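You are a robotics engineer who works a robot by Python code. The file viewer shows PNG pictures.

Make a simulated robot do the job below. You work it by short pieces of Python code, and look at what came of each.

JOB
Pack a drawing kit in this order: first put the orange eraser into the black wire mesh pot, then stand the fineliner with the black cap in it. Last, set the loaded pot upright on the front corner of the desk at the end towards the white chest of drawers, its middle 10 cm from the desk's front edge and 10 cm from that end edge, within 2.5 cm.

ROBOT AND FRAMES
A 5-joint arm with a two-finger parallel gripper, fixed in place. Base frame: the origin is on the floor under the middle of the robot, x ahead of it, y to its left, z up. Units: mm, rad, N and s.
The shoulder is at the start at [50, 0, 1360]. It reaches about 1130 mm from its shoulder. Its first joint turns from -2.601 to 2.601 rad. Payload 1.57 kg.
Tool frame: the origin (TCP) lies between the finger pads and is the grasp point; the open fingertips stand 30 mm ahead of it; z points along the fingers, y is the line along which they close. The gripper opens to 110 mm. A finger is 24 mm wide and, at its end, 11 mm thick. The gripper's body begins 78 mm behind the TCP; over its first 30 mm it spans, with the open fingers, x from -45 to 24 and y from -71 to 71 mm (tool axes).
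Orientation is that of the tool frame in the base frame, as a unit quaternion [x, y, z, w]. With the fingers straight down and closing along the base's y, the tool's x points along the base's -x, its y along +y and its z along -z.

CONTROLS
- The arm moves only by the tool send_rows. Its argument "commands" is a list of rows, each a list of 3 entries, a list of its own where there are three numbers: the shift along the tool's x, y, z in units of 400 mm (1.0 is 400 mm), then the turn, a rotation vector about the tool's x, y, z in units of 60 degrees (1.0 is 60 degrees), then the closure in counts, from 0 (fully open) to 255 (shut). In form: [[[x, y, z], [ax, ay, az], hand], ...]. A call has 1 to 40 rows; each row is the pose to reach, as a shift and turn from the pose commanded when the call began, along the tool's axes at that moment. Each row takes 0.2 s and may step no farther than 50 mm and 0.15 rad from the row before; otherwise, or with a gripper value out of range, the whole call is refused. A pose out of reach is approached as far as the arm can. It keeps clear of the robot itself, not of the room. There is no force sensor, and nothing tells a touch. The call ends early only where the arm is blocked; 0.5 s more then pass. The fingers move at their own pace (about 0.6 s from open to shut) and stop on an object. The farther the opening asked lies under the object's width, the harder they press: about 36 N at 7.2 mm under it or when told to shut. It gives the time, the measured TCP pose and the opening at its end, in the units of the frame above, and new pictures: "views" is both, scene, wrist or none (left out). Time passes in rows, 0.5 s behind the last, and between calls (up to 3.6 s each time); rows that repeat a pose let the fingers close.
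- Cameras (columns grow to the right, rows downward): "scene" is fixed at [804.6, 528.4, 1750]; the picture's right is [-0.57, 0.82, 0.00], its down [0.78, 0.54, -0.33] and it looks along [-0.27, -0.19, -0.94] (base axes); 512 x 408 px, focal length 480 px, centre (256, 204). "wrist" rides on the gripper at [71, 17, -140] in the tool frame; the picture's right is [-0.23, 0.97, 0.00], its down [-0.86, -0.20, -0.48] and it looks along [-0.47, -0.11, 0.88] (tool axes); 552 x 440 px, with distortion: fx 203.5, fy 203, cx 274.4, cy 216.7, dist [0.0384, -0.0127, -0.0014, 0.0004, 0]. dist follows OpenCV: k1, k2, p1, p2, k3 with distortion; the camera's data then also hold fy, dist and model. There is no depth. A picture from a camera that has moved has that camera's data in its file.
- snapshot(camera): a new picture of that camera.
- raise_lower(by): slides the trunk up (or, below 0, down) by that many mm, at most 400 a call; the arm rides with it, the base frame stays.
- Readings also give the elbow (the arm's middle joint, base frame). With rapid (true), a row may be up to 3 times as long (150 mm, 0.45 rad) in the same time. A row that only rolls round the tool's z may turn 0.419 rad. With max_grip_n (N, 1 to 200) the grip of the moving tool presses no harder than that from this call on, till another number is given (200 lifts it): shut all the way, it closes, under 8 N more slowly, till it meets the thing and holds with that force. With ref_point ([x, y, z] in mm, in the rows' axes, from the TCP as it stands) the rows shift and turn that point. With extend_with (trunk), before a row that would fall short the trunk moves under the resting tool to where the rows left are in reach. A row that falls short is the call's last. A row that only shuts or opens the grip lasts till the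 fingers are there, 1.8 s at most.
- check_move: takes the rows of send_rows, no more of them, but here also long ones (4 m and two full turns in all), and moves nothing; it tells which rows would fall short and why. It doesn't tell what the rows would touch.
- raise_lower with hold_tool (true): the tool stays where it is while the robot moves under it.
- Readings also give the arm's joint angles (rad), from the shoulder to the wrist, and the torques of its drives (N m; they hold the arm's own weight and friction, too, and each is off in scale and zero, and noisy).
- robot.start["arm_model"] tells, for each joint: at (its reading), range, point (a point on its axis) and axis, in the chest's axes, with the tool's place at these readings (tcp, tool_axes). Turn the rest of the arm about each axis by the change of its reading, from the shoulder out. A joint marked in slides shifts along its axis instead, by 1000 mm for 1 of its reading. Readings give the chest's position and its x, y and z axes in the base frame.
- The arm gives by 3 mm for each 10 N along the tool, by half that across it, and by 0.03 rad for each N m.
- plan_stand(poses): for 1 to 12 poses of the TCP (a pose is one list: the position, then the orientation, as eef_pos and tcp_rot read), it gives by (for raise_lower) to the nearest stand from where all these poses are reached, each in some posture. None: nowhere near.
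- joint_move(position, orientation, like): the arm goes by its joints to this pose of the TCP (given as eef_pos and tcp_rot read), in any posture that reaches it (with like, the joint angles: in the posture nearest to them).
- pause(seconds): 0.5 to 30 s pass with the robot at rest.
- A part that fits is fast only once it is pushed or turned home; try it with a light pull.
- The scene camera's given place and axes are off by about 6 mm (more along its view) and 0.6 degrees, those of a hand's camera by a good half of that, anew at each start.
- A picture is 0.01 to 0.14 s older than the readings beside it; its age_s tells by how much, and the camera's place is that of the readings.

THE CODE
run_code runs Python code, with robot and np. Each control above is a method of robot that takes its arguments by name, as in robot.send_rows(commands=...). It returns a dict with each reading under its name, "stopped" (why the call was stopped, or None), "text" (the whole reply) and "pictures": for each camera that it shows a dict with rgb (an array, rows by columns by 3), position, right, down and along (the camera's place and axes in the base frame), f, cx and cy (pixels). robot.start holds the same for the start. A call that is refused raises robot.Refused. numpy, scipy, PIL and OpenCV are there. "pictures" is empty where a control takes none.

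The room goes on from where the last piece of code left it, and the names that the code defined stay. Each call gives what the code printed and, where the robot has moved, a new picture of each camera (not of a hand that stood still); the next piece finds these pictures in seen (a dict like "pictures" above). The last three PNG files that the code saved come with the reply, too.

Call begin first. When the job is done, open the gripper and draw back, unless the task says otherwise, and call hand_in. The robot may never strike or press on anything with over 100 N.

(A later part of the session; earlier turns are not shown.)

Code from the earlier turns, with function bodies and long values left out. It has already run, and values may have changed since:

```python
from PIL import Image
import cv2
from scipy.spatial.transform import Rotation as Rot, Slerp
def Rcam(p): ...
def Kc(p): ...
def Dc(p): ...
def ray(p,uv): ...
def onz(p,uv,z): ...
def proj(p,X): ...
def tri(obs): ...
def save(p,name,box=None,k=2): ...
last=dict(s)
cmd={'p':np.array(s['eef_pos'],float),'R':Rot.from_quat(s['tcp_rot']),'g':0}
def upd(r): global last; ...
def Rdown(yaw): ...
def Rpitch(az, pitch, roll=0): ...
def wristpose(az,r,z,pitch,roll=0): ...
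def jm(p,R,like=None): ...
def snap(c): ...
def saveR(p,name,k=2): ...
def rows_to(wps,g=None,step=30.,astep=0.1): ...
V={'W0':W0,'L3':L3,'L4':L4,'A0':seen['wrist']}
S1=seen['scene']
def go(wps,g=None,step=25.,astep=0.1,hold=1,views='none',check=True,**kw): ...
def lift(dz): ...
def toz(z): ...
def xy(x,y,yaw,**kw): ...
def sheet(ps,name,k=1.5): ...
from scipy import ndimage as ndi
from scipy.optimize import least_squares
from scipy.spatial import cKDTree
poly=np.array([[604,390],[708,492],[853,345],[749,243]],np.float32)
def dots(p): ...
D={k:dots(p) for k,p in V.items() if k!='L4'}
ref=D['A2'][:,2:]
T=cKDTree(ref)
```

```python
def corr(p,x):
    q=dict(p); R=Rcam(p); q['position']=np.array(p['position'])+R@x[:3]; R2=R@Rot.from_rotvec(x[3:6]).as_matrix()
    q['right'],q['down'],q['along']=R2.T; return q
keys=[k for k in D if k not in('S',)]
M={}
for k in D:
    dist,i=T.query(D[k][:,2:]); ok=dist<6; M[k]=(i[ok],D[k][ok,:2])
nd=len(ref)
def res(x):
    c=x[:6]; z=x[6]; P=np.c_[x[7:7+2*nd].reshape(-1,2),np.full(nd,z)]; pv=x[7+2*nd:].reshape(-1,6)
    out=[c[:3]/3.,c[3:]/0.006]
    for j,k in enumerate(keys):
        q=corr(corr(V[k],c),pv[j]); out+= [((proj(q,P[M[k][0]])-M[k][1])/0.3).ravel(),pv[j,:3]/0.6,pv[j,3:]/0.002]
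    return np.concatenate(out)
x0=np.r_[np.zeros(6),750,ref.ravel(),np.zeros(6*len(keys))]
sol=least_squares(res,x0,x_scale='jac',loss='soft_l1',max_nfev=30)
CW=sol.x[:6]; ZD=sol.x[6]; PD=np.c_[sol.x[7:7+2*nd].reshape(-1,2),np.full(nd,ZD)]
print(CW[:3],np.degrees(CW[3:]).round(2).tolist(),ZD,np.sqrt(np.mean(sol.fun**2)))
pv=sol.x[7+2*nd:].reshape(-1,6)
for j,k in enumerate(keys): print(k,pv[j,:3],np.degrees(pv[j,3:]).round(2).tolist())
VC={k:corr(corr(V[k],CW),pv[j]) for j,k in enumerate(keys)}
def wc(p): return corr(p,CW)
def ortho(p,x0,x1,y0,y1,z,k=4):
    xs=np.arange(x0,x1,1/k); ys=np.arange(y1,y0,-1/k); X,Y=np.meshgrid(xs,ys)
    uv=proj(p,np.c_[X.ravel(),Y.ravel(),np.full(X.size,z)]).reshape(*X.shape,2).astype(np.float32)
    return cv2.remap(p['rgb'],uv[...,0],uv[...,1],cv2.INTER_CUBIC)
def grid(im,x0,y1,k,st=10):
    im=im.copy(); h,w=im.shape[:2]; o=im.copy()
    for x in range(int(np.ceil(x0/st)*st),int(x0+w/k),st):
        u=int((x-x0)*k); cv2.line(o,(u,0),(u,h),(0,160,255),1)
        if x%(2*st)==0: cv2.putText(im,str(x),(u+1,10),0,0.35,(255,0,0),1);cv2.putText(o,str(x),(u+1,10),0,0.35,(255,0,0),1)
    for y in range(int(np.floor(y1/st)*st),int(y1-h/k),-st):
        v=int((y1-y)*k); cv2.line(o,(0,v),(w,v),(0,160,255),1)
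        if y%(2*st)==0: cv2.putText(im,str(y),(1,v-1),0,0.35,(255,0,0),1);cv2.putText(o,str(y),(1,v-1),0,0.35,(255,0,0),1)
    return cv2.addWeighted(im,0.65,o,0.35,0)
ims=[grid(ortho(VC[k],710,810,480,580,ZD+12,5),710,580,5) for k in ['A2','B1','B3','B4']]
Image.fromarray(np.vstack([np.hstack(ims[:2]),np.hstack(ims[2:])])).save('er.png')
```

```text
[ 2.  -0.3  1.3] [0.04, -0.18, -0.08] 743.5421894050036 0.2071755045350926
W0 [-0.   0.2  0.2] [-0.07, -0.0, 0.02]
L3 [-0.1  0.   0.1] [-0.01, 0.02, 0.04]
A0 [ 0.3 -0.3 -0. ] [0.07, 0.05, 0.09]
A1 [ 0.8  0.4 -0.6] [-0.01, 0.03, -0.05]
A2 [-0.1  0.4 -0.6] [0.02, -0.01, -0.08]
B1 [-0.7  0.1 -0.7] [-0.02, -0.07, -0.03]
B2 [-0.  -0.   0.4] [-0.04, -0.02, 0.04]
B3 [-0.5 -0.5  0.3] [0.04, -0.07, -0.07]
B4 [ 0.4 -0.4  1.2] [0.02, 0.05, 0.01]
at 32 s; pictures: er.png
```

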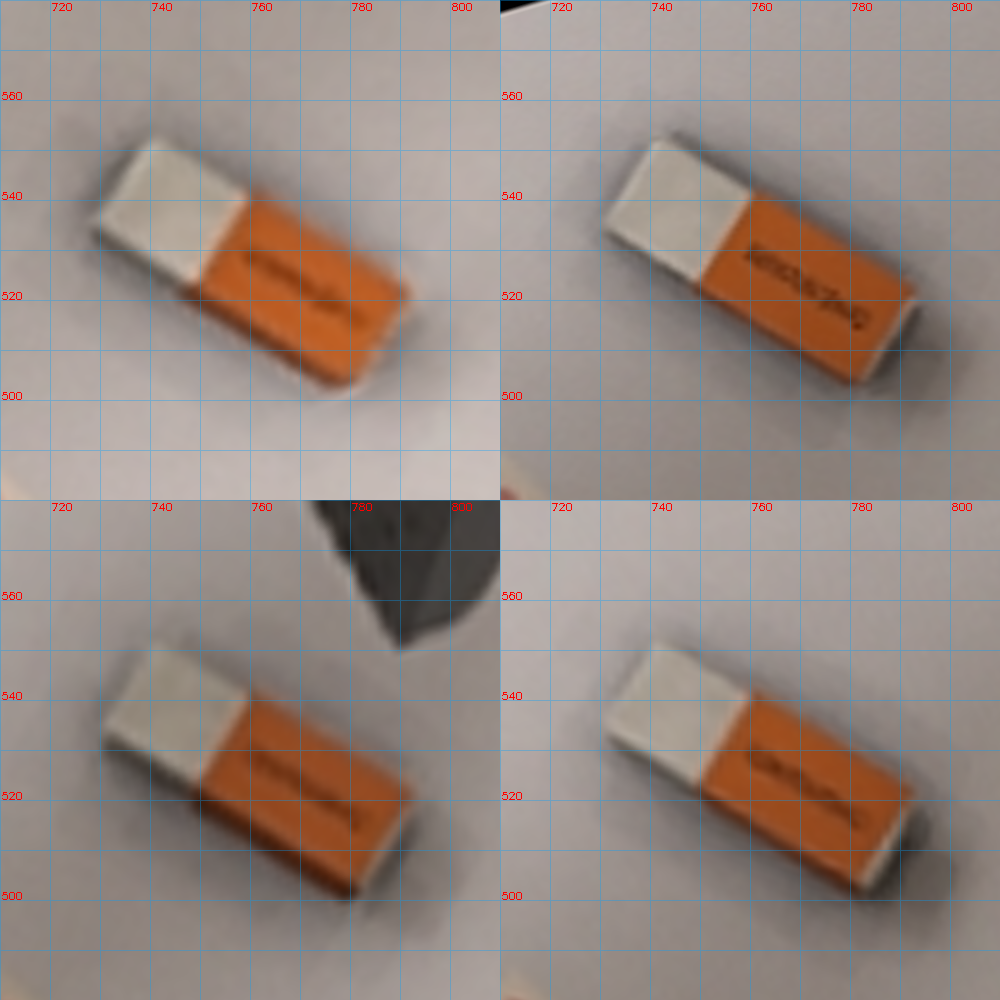

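```python
xy(600,520,130); V['C0']=snap('wrist')
xy(470,570,120); V['C1']=snap('wrist')
xy(490,640,50); V['C2']=snap('wrist')
xy(600,640,45); V['C3']=snap('wrist')
for k in ['C0','C1','C2','C3']: VC[k]=wc(V[k])
sheet([V[k] for k in ['C0','C1','C2','C3']],'c.png')
```

```text
t 34.7 pos [600.5, 520.3, 953.1] q [0.907, -0.422, 0.003, 0.0] open 109.9 J [-0.759, 0.0, 0.0, 0.236, -0.005, -1.569, -1.515] chest 1190.3 stopped None
t 36.7 pos [469.9, 572.1, 952.6] q [0.866, -0.5, 0.001, 0.0] open 109.9 J [-0.937, 0.0, 0.0, 0.19, -0.002, -1.571, -1.159] chest 1190.3 stopped None
t 39.7 pos [490.1, 639.9, 952.0] q [-0.423, 0.906, -0.003, -0.001] open 109.9 J [-0.97, 0.0, 0.0, 0.258, -0.003, -1.574, 0.096] chest 1190.3 stopped None
t 41.1 pos [598.8, 639.7, 952.7] q [-0.385, 0.923, 0.0, -0.001] open 109.9 J [-0.862, 0.0, 0.0, 0.325, 0.0, -1.574, 0.072] chest 1190.3 stopped None
at 41 s; pictures: scene, wrist, c.png
```

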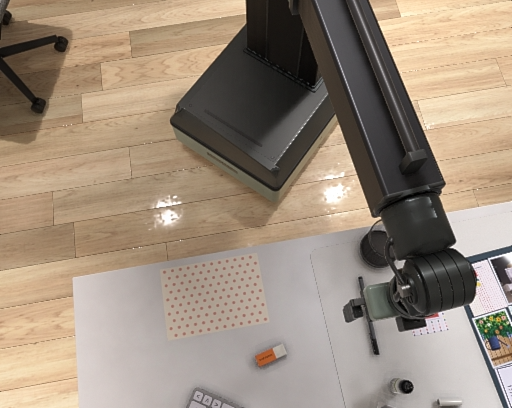

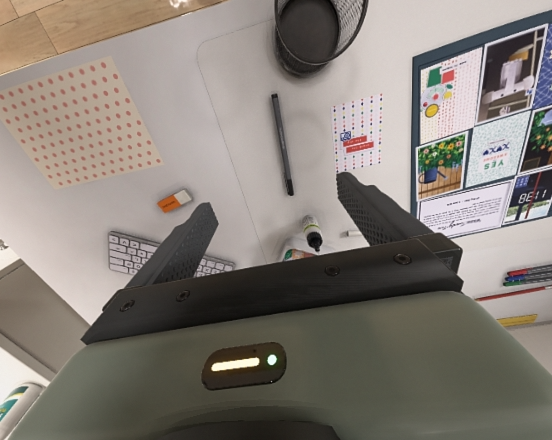

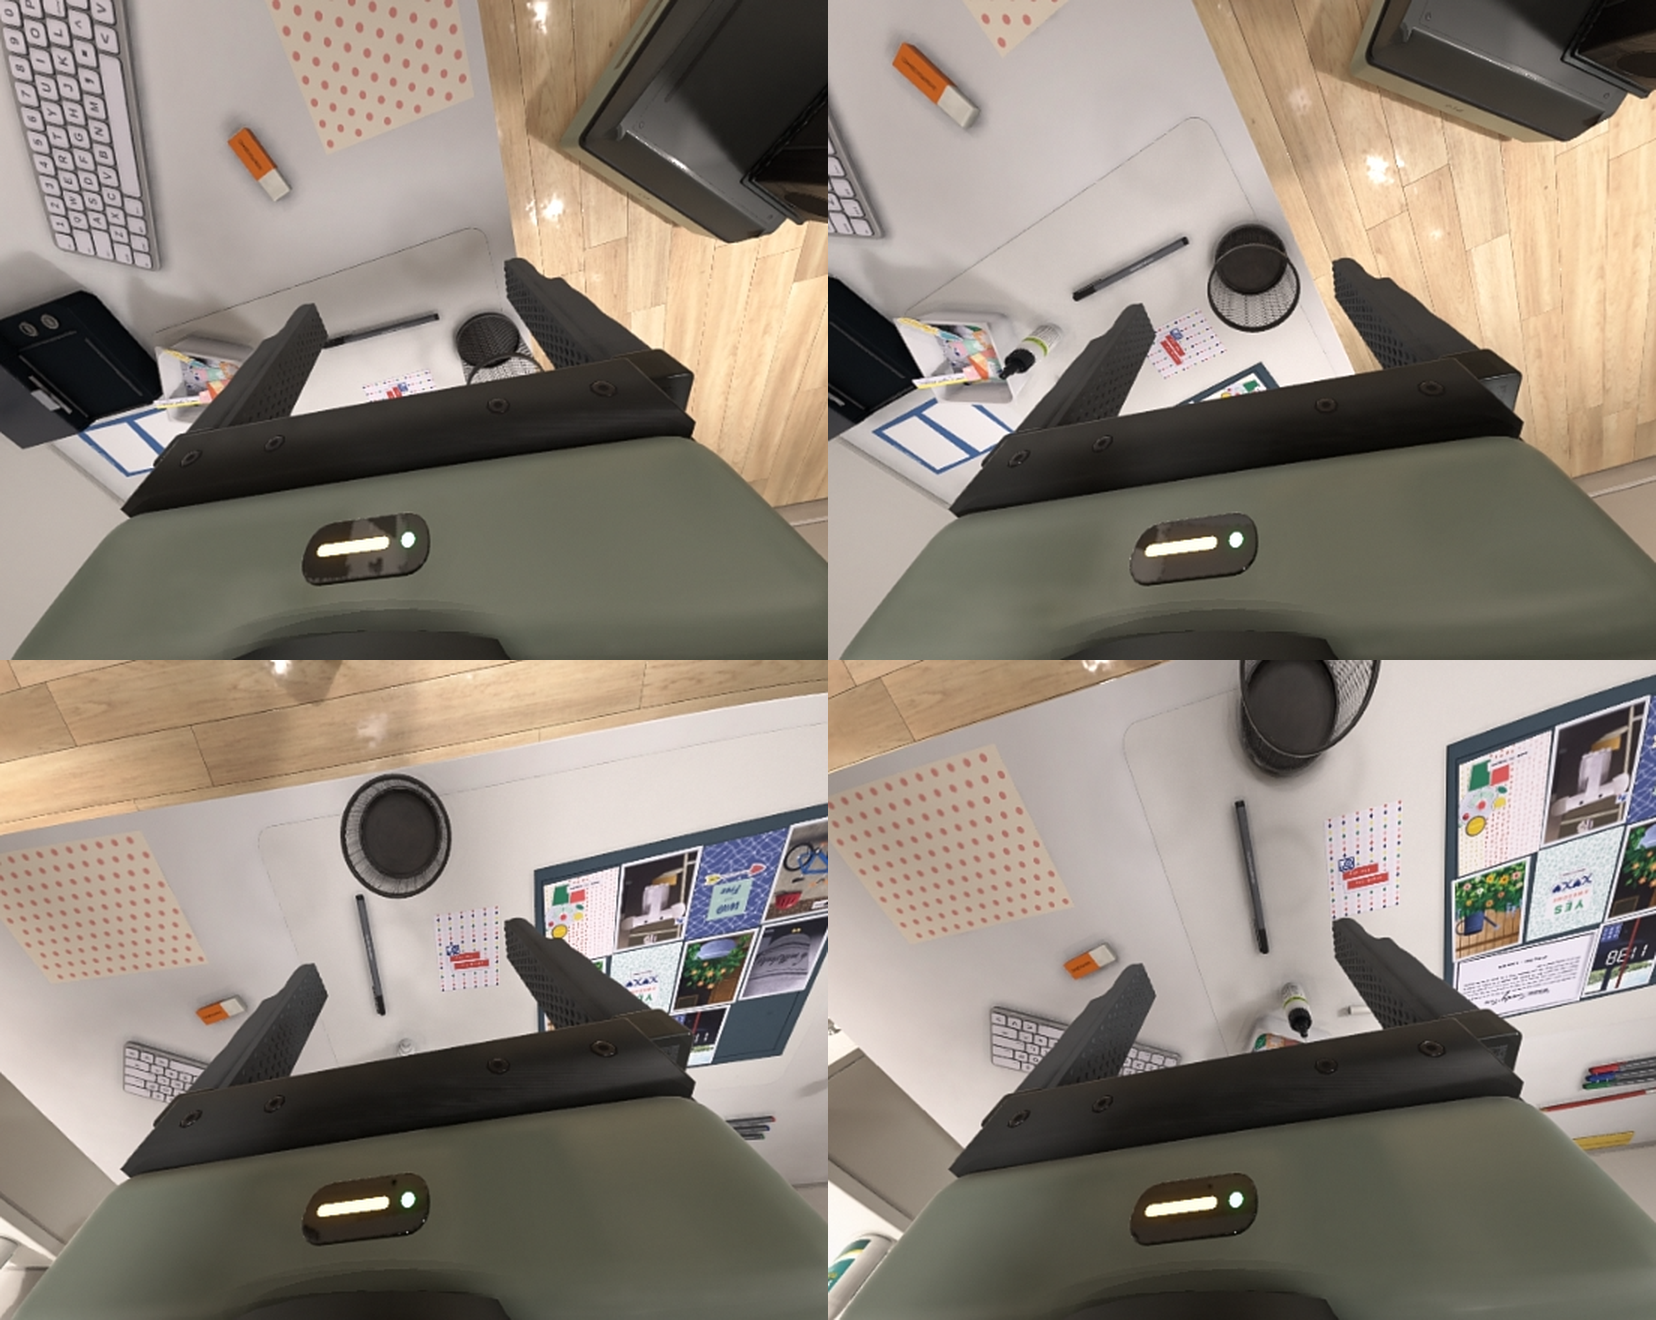

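```python
def tile(ims,name,c=2):
    rows=[np.hstack(ims[i:i+c]) for i in range(0,len(ims),c)]
    Image.fromarray(np.vstack(rows)).save(name)
tile([grid(ortho(VC[k],390,510,540,660,835,4),390,660,4) for k in ['A1','C1','C2','L3']],'rim.png')
tile([grid(ortho(VC[k],390,510,540,660,ZD+3,4),390,660,4) for k in ['A1','C1','C2','L3']],'base.png')
tile([grid(ortho(VC[k],510,660,580,720,ZD+5,4),510,720,4) for k in ['A2','C1','C2','C3']],'pen.png')
```

```text
at 41 s; pictures: rim.png, base.png, pen.png
```

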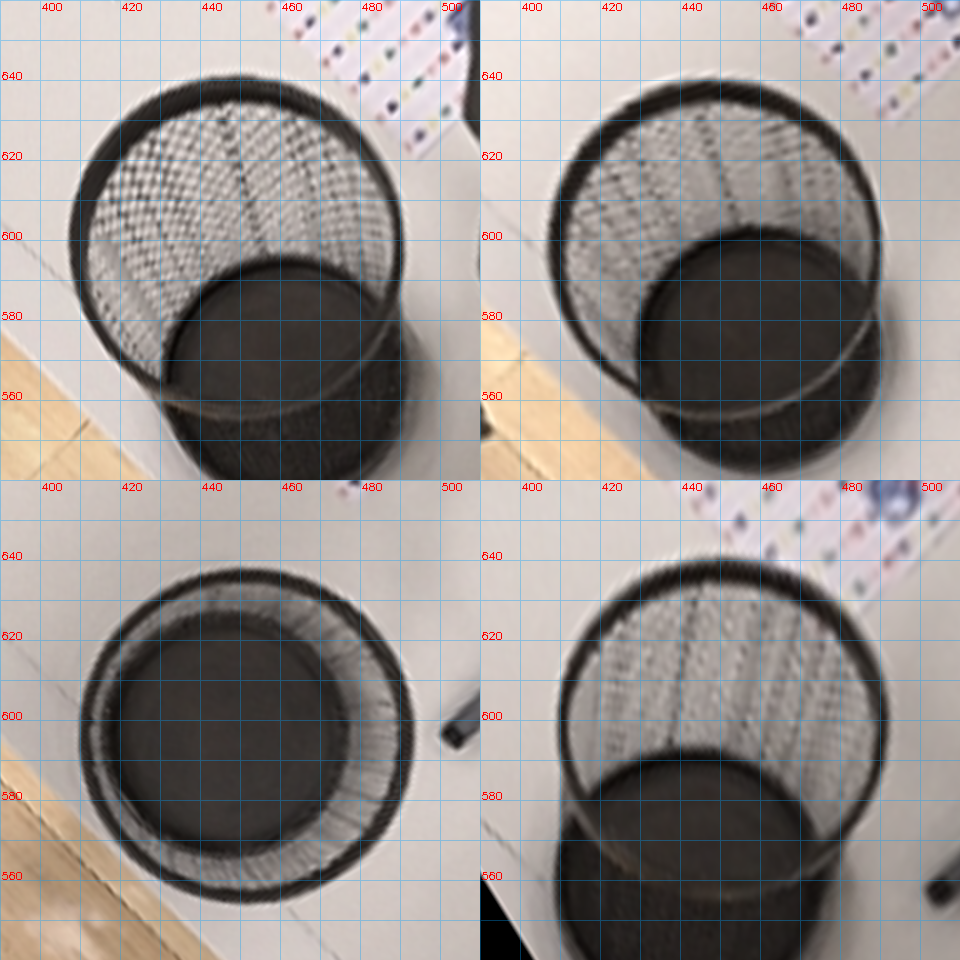

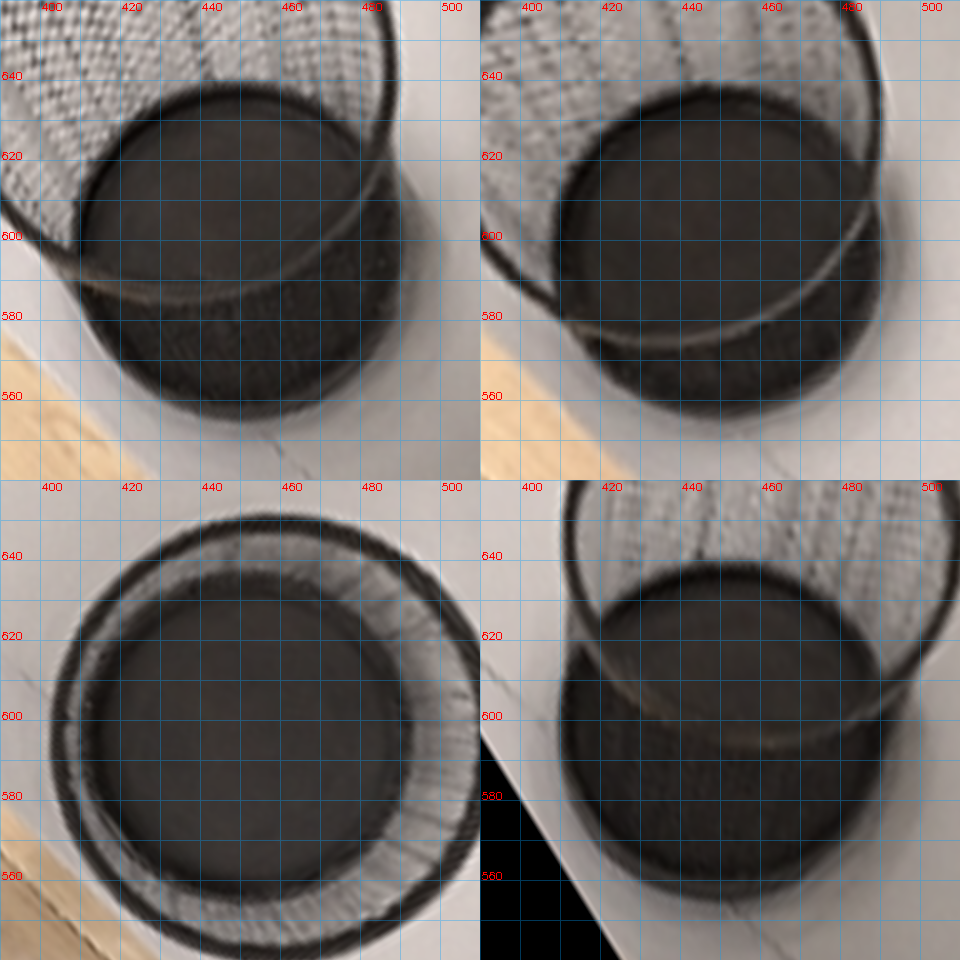

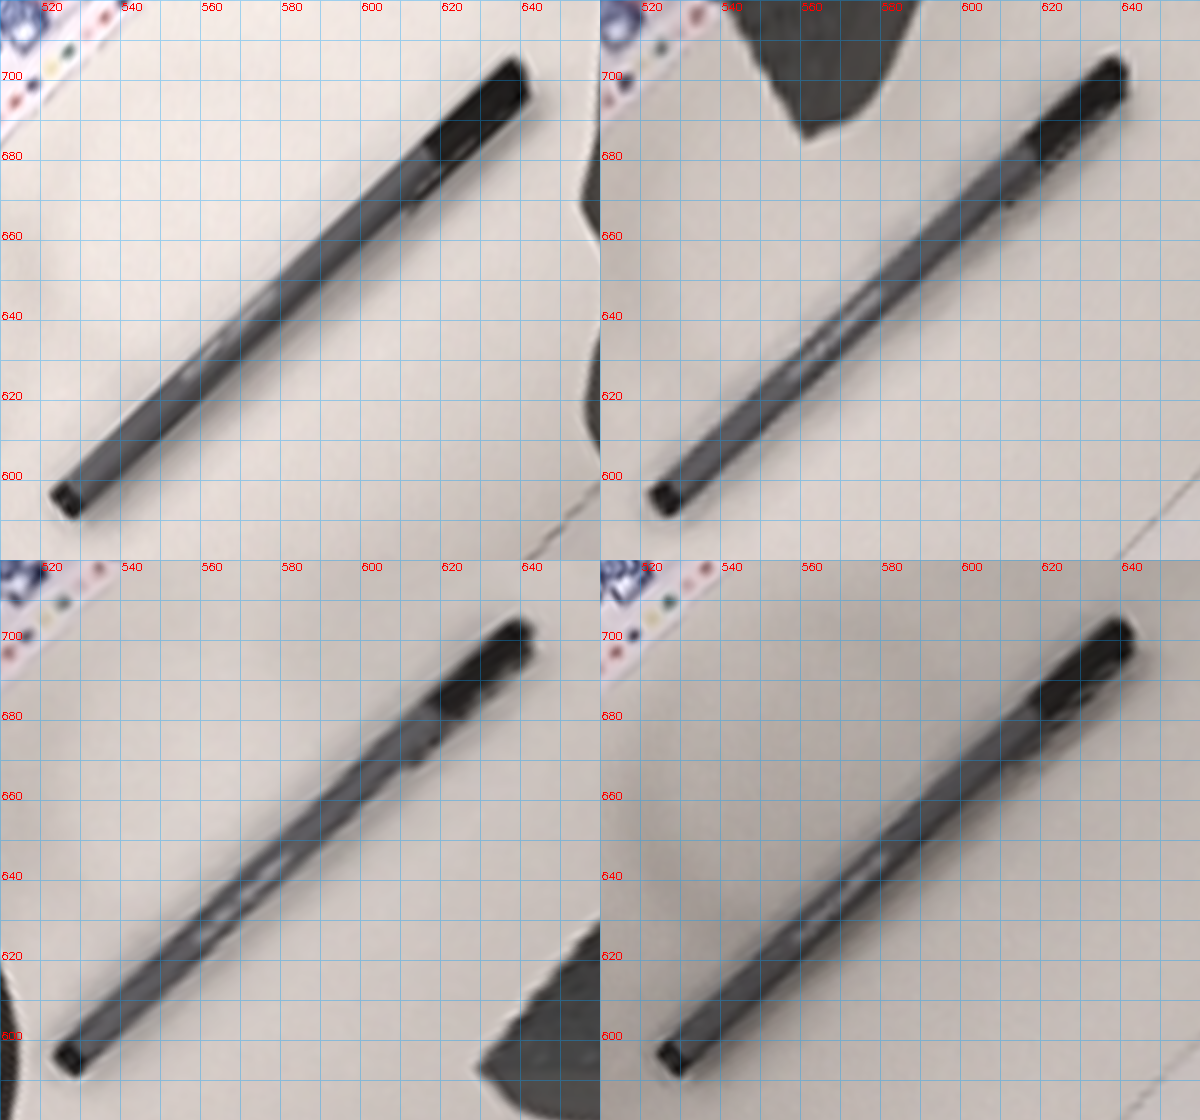

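```python
def cnt(mm): return int(round(255*(1-mm/110)))
POT=np.array([450.5,597.]); 
xy(761.5,527,-32.5,g=cnt(46),hold=2)
toz(ZD+30+35)
E1=wc(snap('wrist'))
def toolpts(pts,r=None):
    r=r or last
    return np.array(r['eef_pos'])+Rot.from_quat(r['tcp_rot']).apply(np.array(pts,float))
def overlay(p,lines,name,box=None,k=4):
    box=box or (0,0,p['rgb'].shape[1],p['rgb'].shape[0])
    im=np.array(Image.fromarray(p['rgb']).crop(box).resize((int((box[2]-box[0])*k),int((box[3]-box[1])*k)),Image.LANCZOS))
    for L,c in lines:
        uv=((proj(p,L)+0.5-box[:2])*k-0.5).round().astype(np.int32)
        cv2.polylines(im,[uv],False,c,1,cv2.LINE_AA)
    Image.fromarray(im).save(name); return im
def tips():
    h=last['opening']/2; out=[]
    for sg in (1,-1): out.append((toolpts([[12,sg*h,-20],[12,sg*h,30],[-12,sg*h,30],[-12,sg*h,-20]]),(0,255,0)))
    return out
overlay(E1,tips(),'e1.png',(190,120,370,290),5)
Image.fromarray(grid(ortho(E1,710,810,480,580,ZD+12,6),710,580,6)).save('e1o.png')
```

```text
t 44.4 pos [760.4, 527.7, 952.4] q [0.282, 0.96, 0.0, -0.001] open 45.9 J [-0.639, 0.0, 0.0, 0.365, 0.002, -1.573, 1.21] chest 1190.3 stopped None
t 46.6 pos [760.0, 527.4, 808.5] q [0.281, 0.96, 0.0, 0.0] open 45.9 J [-0.639, 0.0, 0.0, 0.365, 0.0, -1.571, 1.208] chest 1047.0 stopped None
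at 47 s; pictures: scene, wrist, e1.png, e1o.png
```

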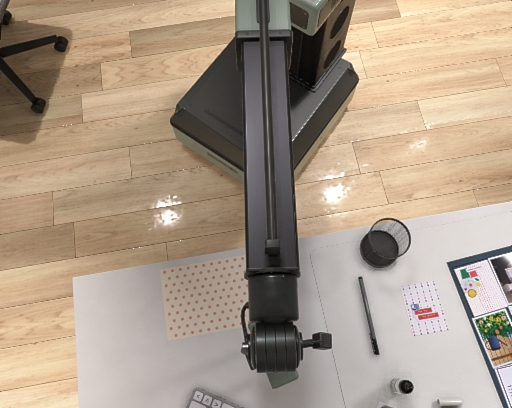

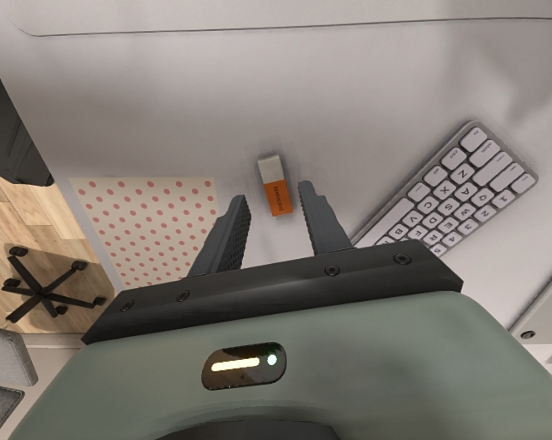

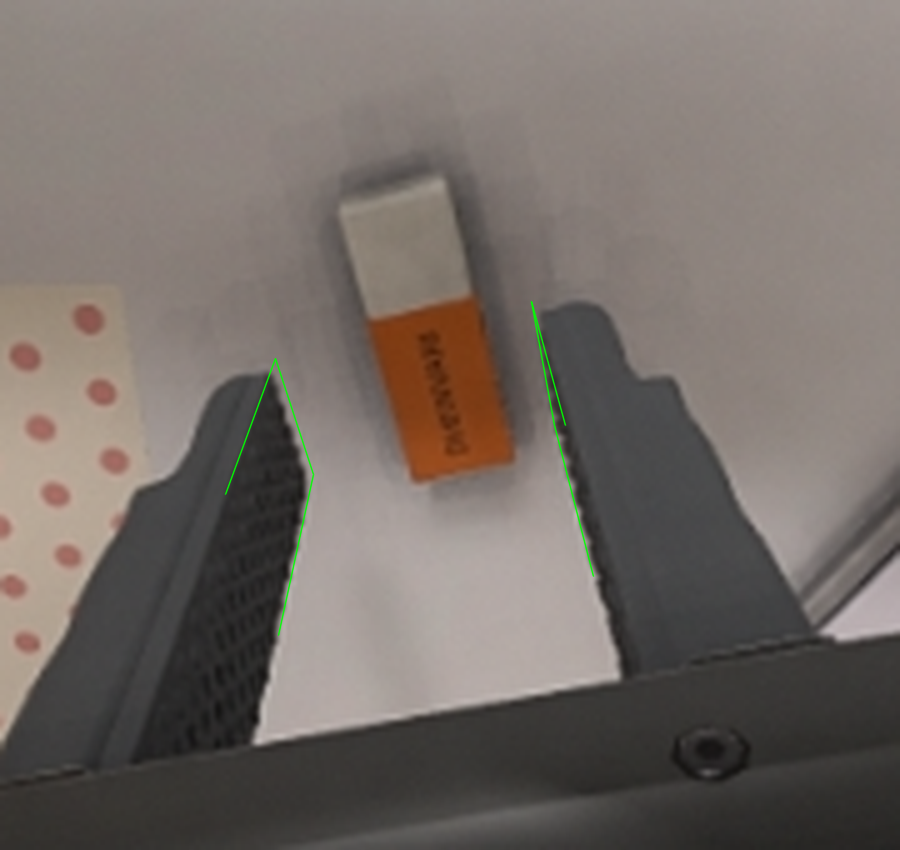

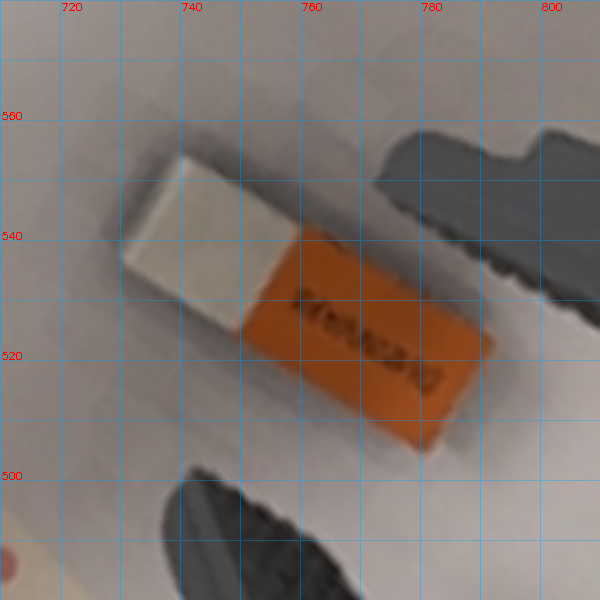

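```python
def totool(X,r=None):
    r=r or last
    return Rot.from_quat(r['tcp_rot']).inv().apply(np.array(X)-r['eef_pos'])
def ontool(p,uv,ax,val,r=None):
    r=r or last
    o,d=ray(p,uv); o=totool(o,r); d=Rot.from_quat(r['tcp_rot']).inv().apply(d); return o+d*(val-o[ax])/d[ax]
for uv in [(610,315),(675,380),(740,505),(815,630),(135,492),(5,745)]:
    print(ontool(E1,(190+uv[0]/5-0.4,120+uv[1]/5-0.4),0,12))
xy(762.3,528.3,-32.3)
r=toz(ZD+30+3); print(r['joint torques'])
E2=wc(snap('wrist'))
r=go([(cmd['p'],cmd['R'])],g=255,hold=6,max_grip_n=15); print(r['joint torques'])
E3=wc(snap('wrist'))
overlay(E2,tips(),'e2.png',(190,120,370,290),4);overlay(E3,tips(),'e3.png',(190,120,370,290),4);
```

```text
[12.  34.3 15.4]
[ 12.   38.4 -13.5]
[ 12.   38.1 -46.9]
[ 12.   38.6 -68.6]
[ 12.  -37.5 -13.5]
[ 12.  -36.9 -64.4]
t 47.0 pos [761.7, 529.1, 808.8] q [0.281, 0.96, 0.0, 0.0] open 45.9 J [-0.639, 0.0, 0.0, 0.367, 0.0, -1.571, 1.208] chest 1047.0 stopped None
t 48.0 pos [759.4, 528.6, 775.4] q [0.281, 0.96, 0.0, 0.0] open 45.9 J [-0.639, 0.0, 0.0, 0.367, 0.0, -1.571, 1.208] chest 1014.1 stopped None
[0.02, 0.23, 0.01, 0.21, 0.02, 0.01, 0.0]
t 51.2 pos [759.3, 528.6, 775.6] q [0.279, 0.96, -0.001, -0.001] open 21.4 J [-0.639, 0.0, 0.0, 0.367, 0.0, -1.573, 1.204] chest 1014.3 stopped None
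[0.07, 0.23, 0.03, 0.01, 0.02, 0.01, -0.01]
at 51 s; pictures: scene, wrist, e2.png, e3.png
```

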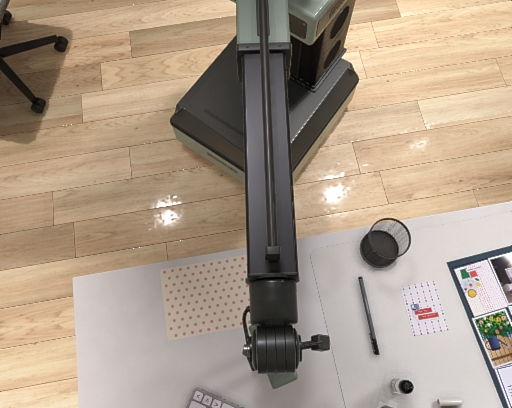

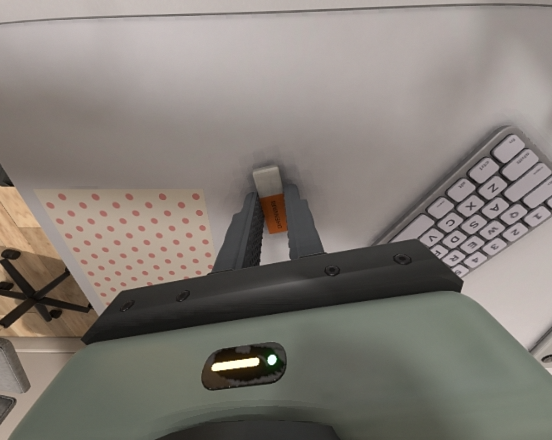

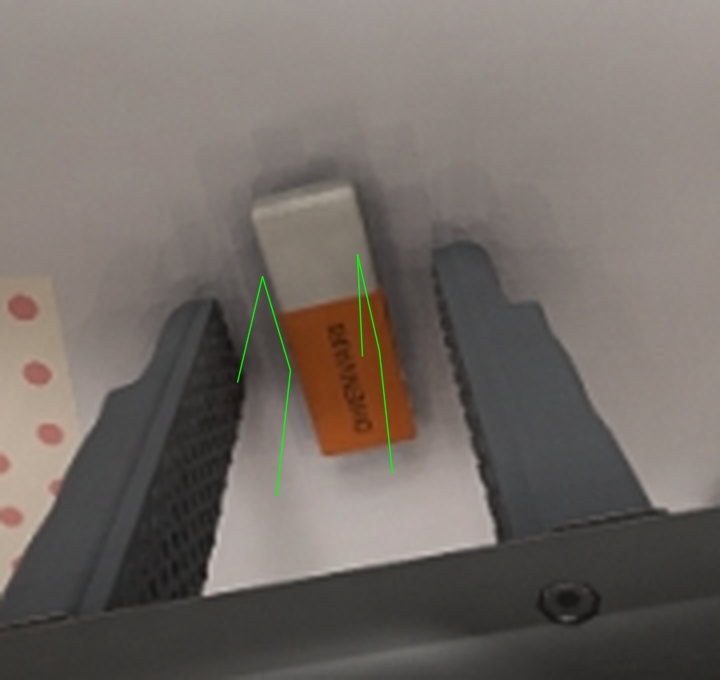

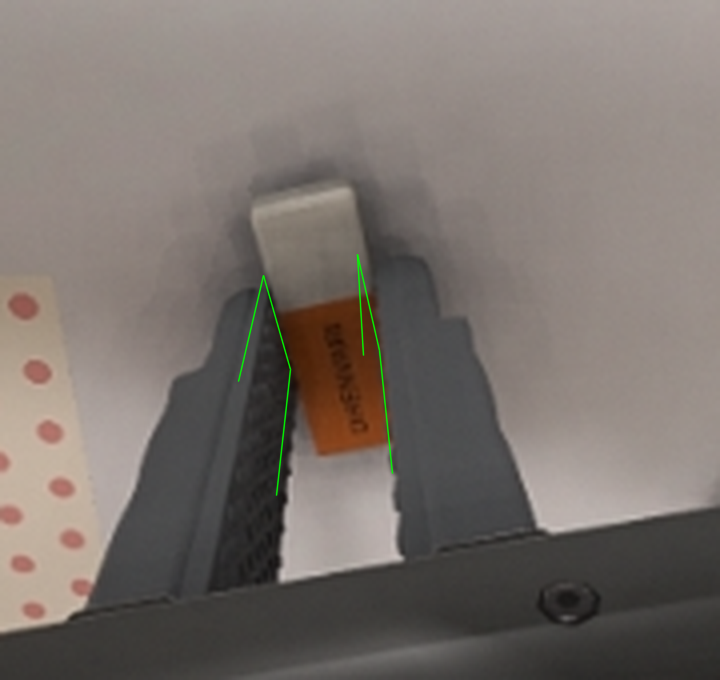

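```python
lift(125)
E4=wc(snap('wrist'))
overlay(E4,tips(),'e4.png',(190,120,370,290),4)
for uv in [(253,212),(355,187),(318,455)]:
    print(ontool(E4,(190+uv[0]/4-0.4,120+uv[1]/4-0.4),2,20.5))
xy(POT[0],POT[1],55,step=20)
E5=wc(snap('wrist'))
def circ(c,r,z): 
    t=np.linspace(0,2*np.pi,60); return np.c_[c[0]+r*np.cos(t),c[1]+r*np.sin(t),np.full(60,z)]
overlay(E5,tips()+[(circ(POT,41.5,837),(255,0,0)),(circ(POT,41.5,ZD+3),(255,255,0))],'e5.png',(170,90,390,300),4);
```

```text
t 53.2 pos [761.0, 528.7, 900.9] q [0.279, 0.96, -0.001, -0.001] open 21.4 J [-0.639, 0.0, 0.0, 0.367, 0.0, -1.573, 1.204] chest 1139.5 stopped None
[28.3 -8.7 20.5]
[28.6 12.1 20.5]
[-30.6  -9.9  20.5]
t 56.9 pos [449.6, 596.8, 900.4] q [-0.463, 0.886, -0.002, 0.002] open 0.0 J [-0.983, 0.0, 0.0, 0.197, -0.005, -1.567, 0.019] chest 1139.5 stopped None
at 57 s; pictures: scene, wrist, e4.png, e5.png
```

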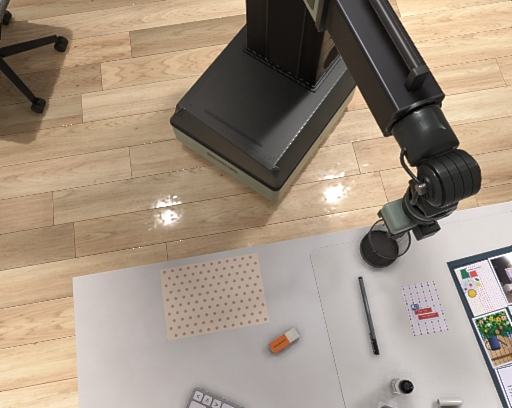

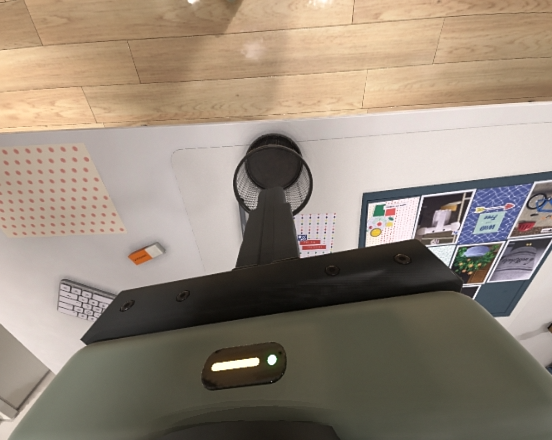

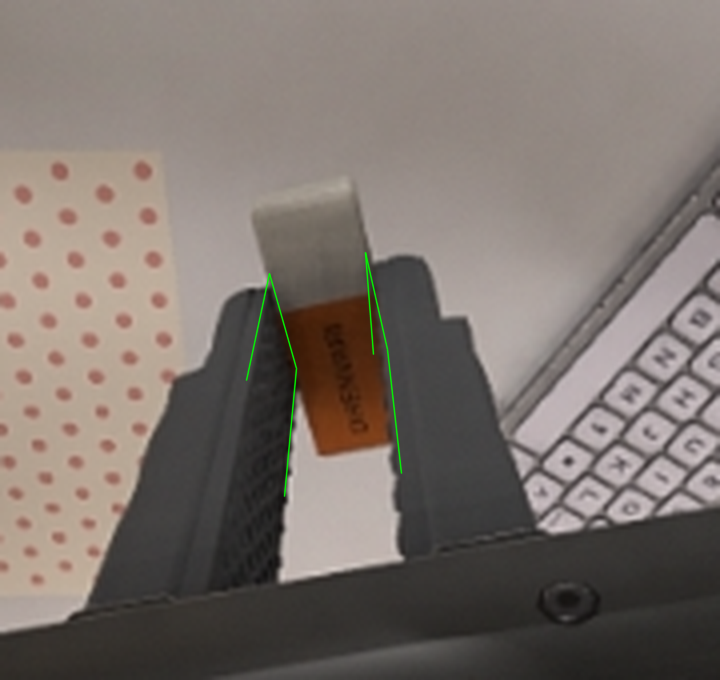

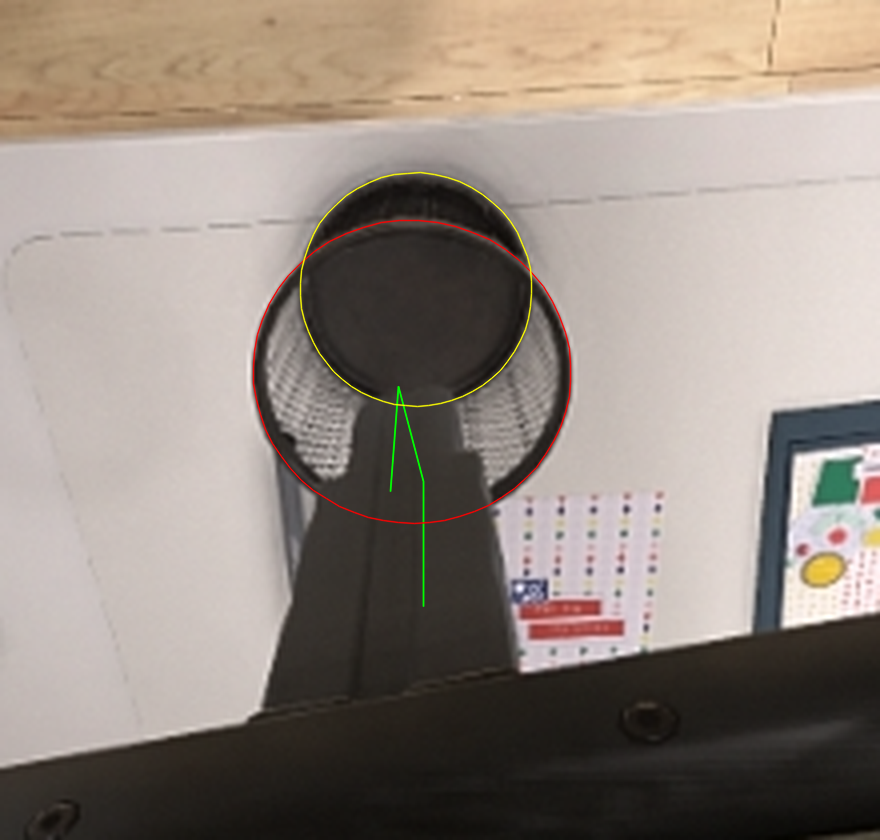

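```python
# fingertip depth from finger travel; eraser top height from close views
save(E2,'f2.png',(225,165,335,245),9); save(E3,'f3.png',(225,165,335,245),9)
for nm,p in [('E1',E1),('E2',E2),('E4',E4),('E5',E5)]:
    a=p['rgb'].astype(float); f=(a[...,0]-a[...,1])/(a[...,0]+1)
    f=ndi.gaussian_filter(f,1.0); d=f-ndi.median_filter(f,17)
    uv=proj(p,PD); obs=[];idx=[]
    for i,(u,v) in enumerate(uv):
        u0,v0=int(round(u)),int(round(v))
        if not(8<u0<544 and 8<v0<430): continue
        w=d[v0-4:v0+5,u0-4:u0+5]
        if w.max()<0.05 or a[v0-5:v0+6,u0-5:u0+6,0].min()<95: continue
        w=np.clip(w-0.4*w.max(),0,None); yy,xx=np.mgrid[-4:5,-4:5]
        obs.append((u0+(w*xx).sum()/w.sum(),v0+(w*yy).sum()/w.sum())); idx.append(i)
    obs=np.array(obs)
    def rr(x):
        q=corr(p,np.r_[0,0,0,x[3:]]); q['position']=q['position']+x[:3]
        return np.r_[((proj(q,PD[idx])-obs)/0.3).ravel(),x[3:]/0.003]
    so=least_squares(rr,np.zeros(6),loss='soft_l1'); print(nm,len(idx),so.x[:3],np.degrees(so.x[3:]).round(2).tolist(),np.sqrt(np.mean(so.fun**2)))
```

```text
E1 66 [-0.6  0.2  0.3] [-0.17, 0.08, 0.05] 0.30897933183863613
E2 60 [-0.7 -1.4 -1. ] [-0.2, -0.01, -0.03] 0.38484326481113507
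E4 102 [-2.  -0.3  1.4] [-0.03, 0.05, -0.04] 0.47214546538833746
E5 91 [ 0.2 -0.7  0.7] [0.01, 0.04, 0.03] 0.3269372719166466
at 57 s; pictures: f2.png, f3.png
```

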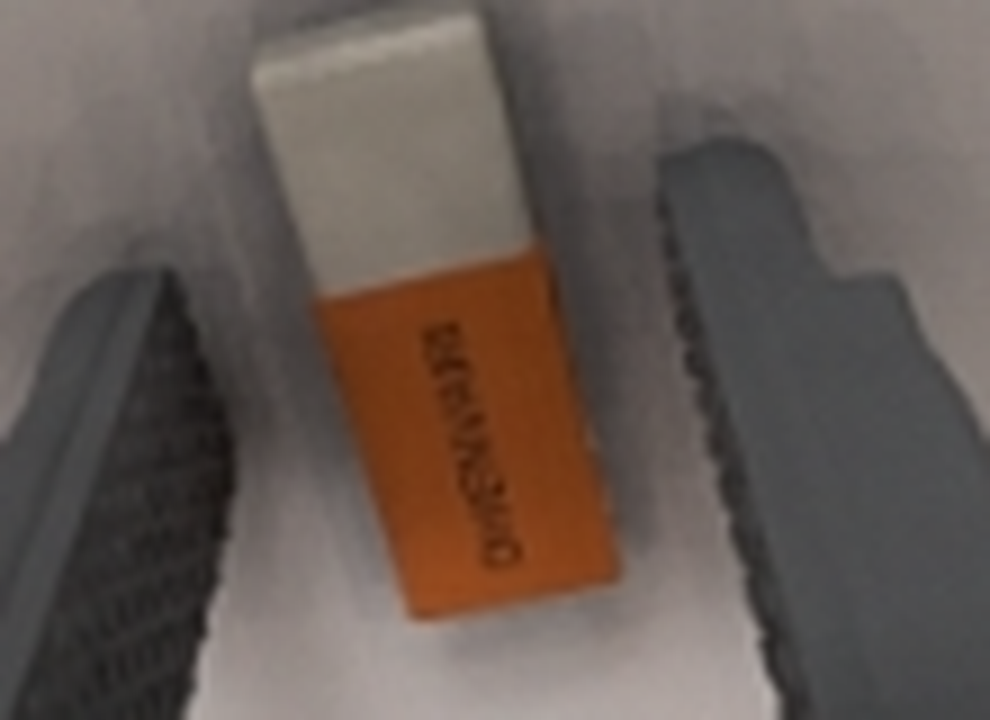

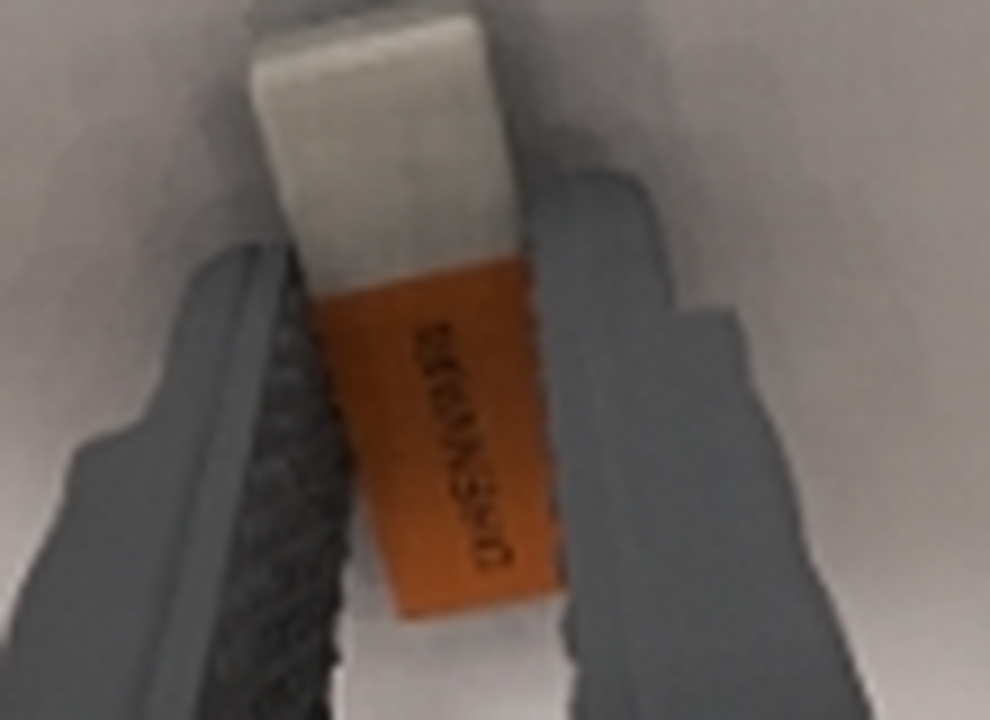

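```python
xy(724,542,-20,g=cnt(46),step=25,hold=2)
toz(ZD+30+45)
F1=wc(snap('wrist'))
Image.fromarray(grid(ortho(F1,675,775,490,590,ZD+12,7),675,590,7)).save('f1o.png')
```

```text
t 60.3 pos [724.3, 542.5, 901.2] q [0.173, 0.985, -0.001, -0.002] open 46.5 J [-0.677, 0.0, 0.0, 0.346, 0.002, -1.574, 1.025] chest 1139.5 stopped None
t 61.7 pos [723.5, 542.1, 818.7] q [0.173, 0.985, -0.001, -0.001] open 46.5 J [-0.677, 0.0, 0.0, 0.346, 0.002, -1.574, 1.025] chest 1057.1 stopped None
at 62 s; pictures: scene, wrist, f1o.png
```

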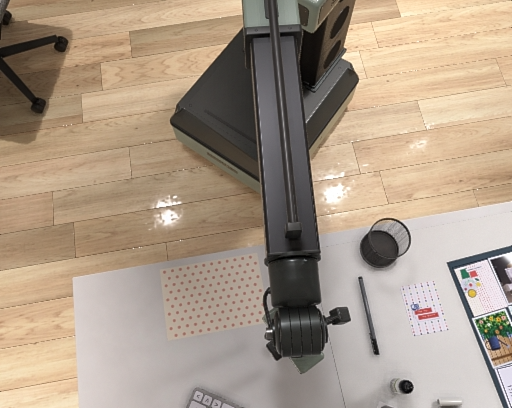

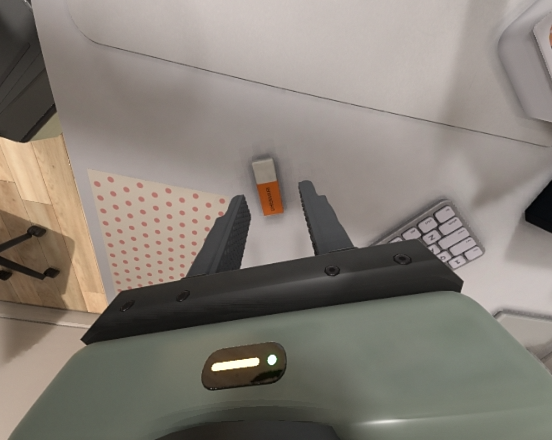

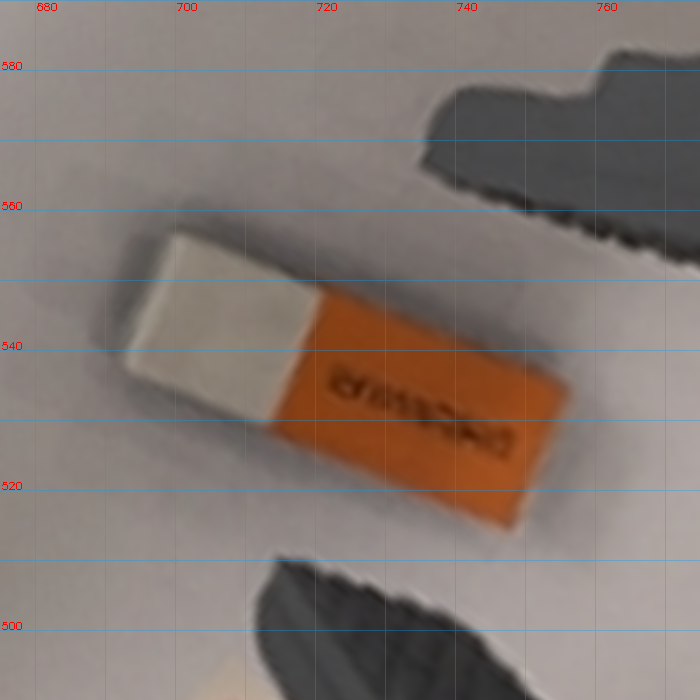

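```python
xy(725.5,535.8,-22.4)
r=toz(ZD+30+2); print(r['joint torques'])
r=go([(cmd['p'],cmd['R'])],g=255,hold=7,max_grip_n=15); print(r['text'])
G=[wc(snap('wrist'))]
lift(6); G.append(wc(snap('wrist')))
r=go([(cmd['p'],cmd['R'])],hold=0,views='wrist'); G.append(wc(r['pictures']['wrist'])); print(r['text'])
r=robot.pause(seconds=1); upd(r); G.append(wc(snap('wrist')))
def crops(ps,name,box=(225,150,335,250),k=5,c=2):
    tile([np.array(Image.fromarray(p['rgb']).crop(box).resize((int((box[2]-box[0])*k),int((box[3]-box[1])*k)),Image.LANCZOS)) for p in ps],name,c)
crops(G,'g.png')
```

```text
t 62.3 pos [725.2, 534.7, 818.3] q [0.194, 0.981, 0.0, -0.002] open 46.5 J [-0.67, 0.0, 0.0, 0.342, 0.002, -1.574, 1.061] chest 1057.2 stopped None
t 63.4 pos [725.5, 536.3, 774.4] q [0.194, 0.981, 0.0, -0.001] open 46.5 J [-0.67, 0.0, 0.0, 0.342, 0.002, -1.574, 1.061] chest 1013.0 stopped None
[0.07, 0.23, 0.01, -0.19, 0.02, 0.01, 0.01]
t 66.6 pos [725.8, 536.2, 775.9] q [0.193, 0.981, -0.001, -0.002] open 21.0 J [-0.67, 0.0, 0.0, 0.344, 0.002, -1.574, 1.061] chest 1013.8 stopped None
time_s: 66.6
eef_pos: [725.8, 536.2, 775.9]
tcp_rot: [0.193, 0.981, -0.001, -0.002]
opening: 21.0
joint angles: [-0.67, 0.0, 0.0, 0.344, 0.002, -1.574, 1.061]
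joint torques: [0.12, 0.23, 0.03, 0.3, 0.02, 0.0, -0.01]
elbow: [649.7, 472.0, 1012.8]
joints allow a turn about the tool's z of: [1.92, -4.014]
trunk travel left (down, up): [-509.0, 461.0]
chest position: [1.2, 0.1, 1013.8]
chest axes: [[1.0, 0.0, -0.0001], [0.0, 1.0, -0.0001], [0.0001, 0.0001, 1.0]]
t 67.3 pos [725.4, 535.0, 781.6] q [0.193, 0.981, -0.001, -0.002] open 21.0 J [-0.67, 0.0, 0.0, 0.342, 0.002, -1.574, 1.061] chest 1020.5 stopped None
t 67.6 pos [725.4, 535.1, 781.3] q [0.193, 0.981, -0.001, -0.002] open 21.0 J [-0.67, 0.0, 0.0, 0.342, 0.002, -1.574, 1.061] chest 1020.3 stopped None
time_s: 67.6
eef_pos: [725.4, 535.1, 781.3]
tcp_rot: [0.193, 0.981, -0.001, -0.002]
opening: 21.0
joint angles: [-0.67, 0.0, 0.0, 0.342, 0.002, -1.574, 1.061]
joint torques: [0.02, 0.24, 0.03, 0.26, 0.02, -0.01, 0.0]
elbow: [647.7, 476.5, 1018.5]
joints allow a turn about the tool's z of: [1.92, -4.014]
trunk travel left (down, up): [-515.0, 455.0]
chest position: [-0.3, 0.4, 1020.3]
chest axes: [[1.0, 0.0, -0.0001], [0.0, 1.0, -0.0001], [0.0001, 0.0001, 1.0]]
t 68.6 pos [725.4, 535.1, 781.3] q [0.193, 0.981, -0.001, -0.002] open 21.0 J [-0.67, 0.0, 0.0, 0.342, 0.002, -1.574, 1.061] chest 1020.3 stopped None
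at 69 s; pictures: scene, wrist, g.png
```

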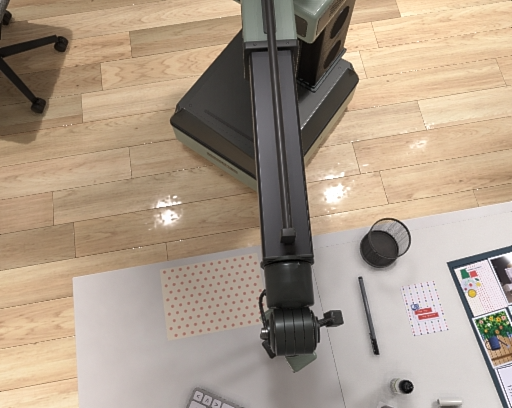

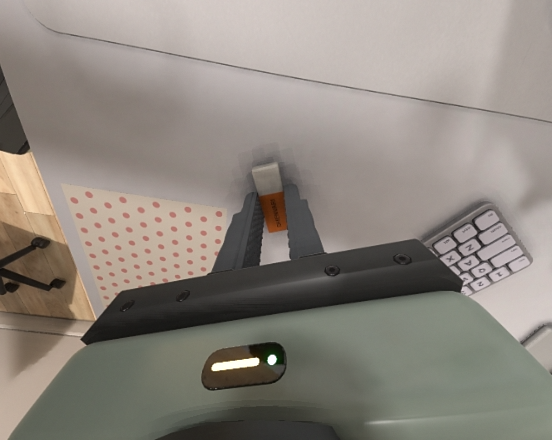

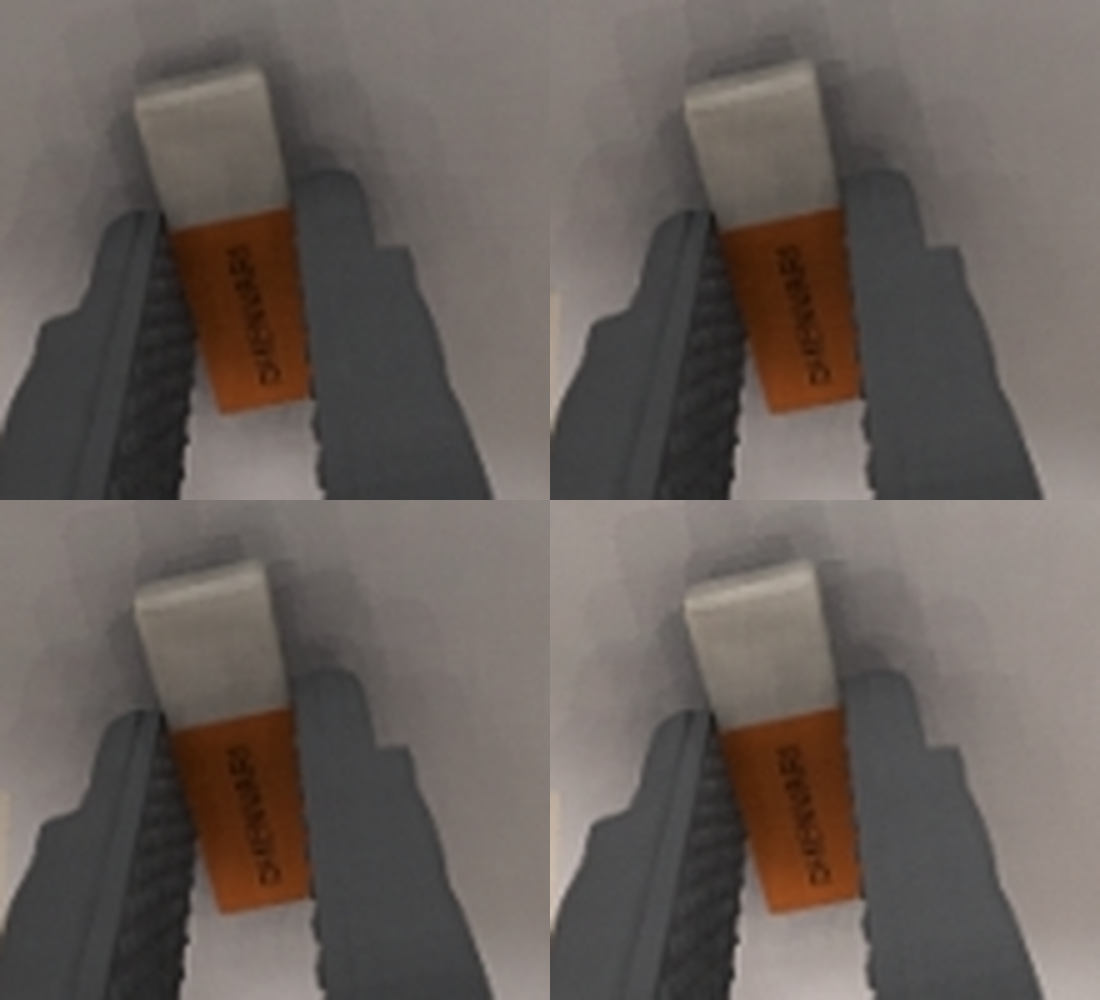

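```python
G=[]
xy(685,526,-8,step=20); G.append(wc(snap('wrist')))
xy(725,526,-22,step=20); G.append(wc(snap('wrist')))
crops(G,'g.png')
```

```text
t 69.6 pos [683.3, 525.0, 781.5] q [0.069, 0.998, 0.001, 0.001] open 21.0 J [-0.693, 0.0, 0.0, 0.304, 0.0, -1.567, 0.829] chest 1020.3 stopped None
t 70.7 pos [723.9, 525.9, 782.6] q [0.192, 0.981, 0.003, 0.001] open 21.0 J [-0.661, 0.0, 0.0, 0.335, 0.0, -1.566, 1.049] chest 1020.3 stopped None
at 71 s; pictures: scene, wrist, g.png
```

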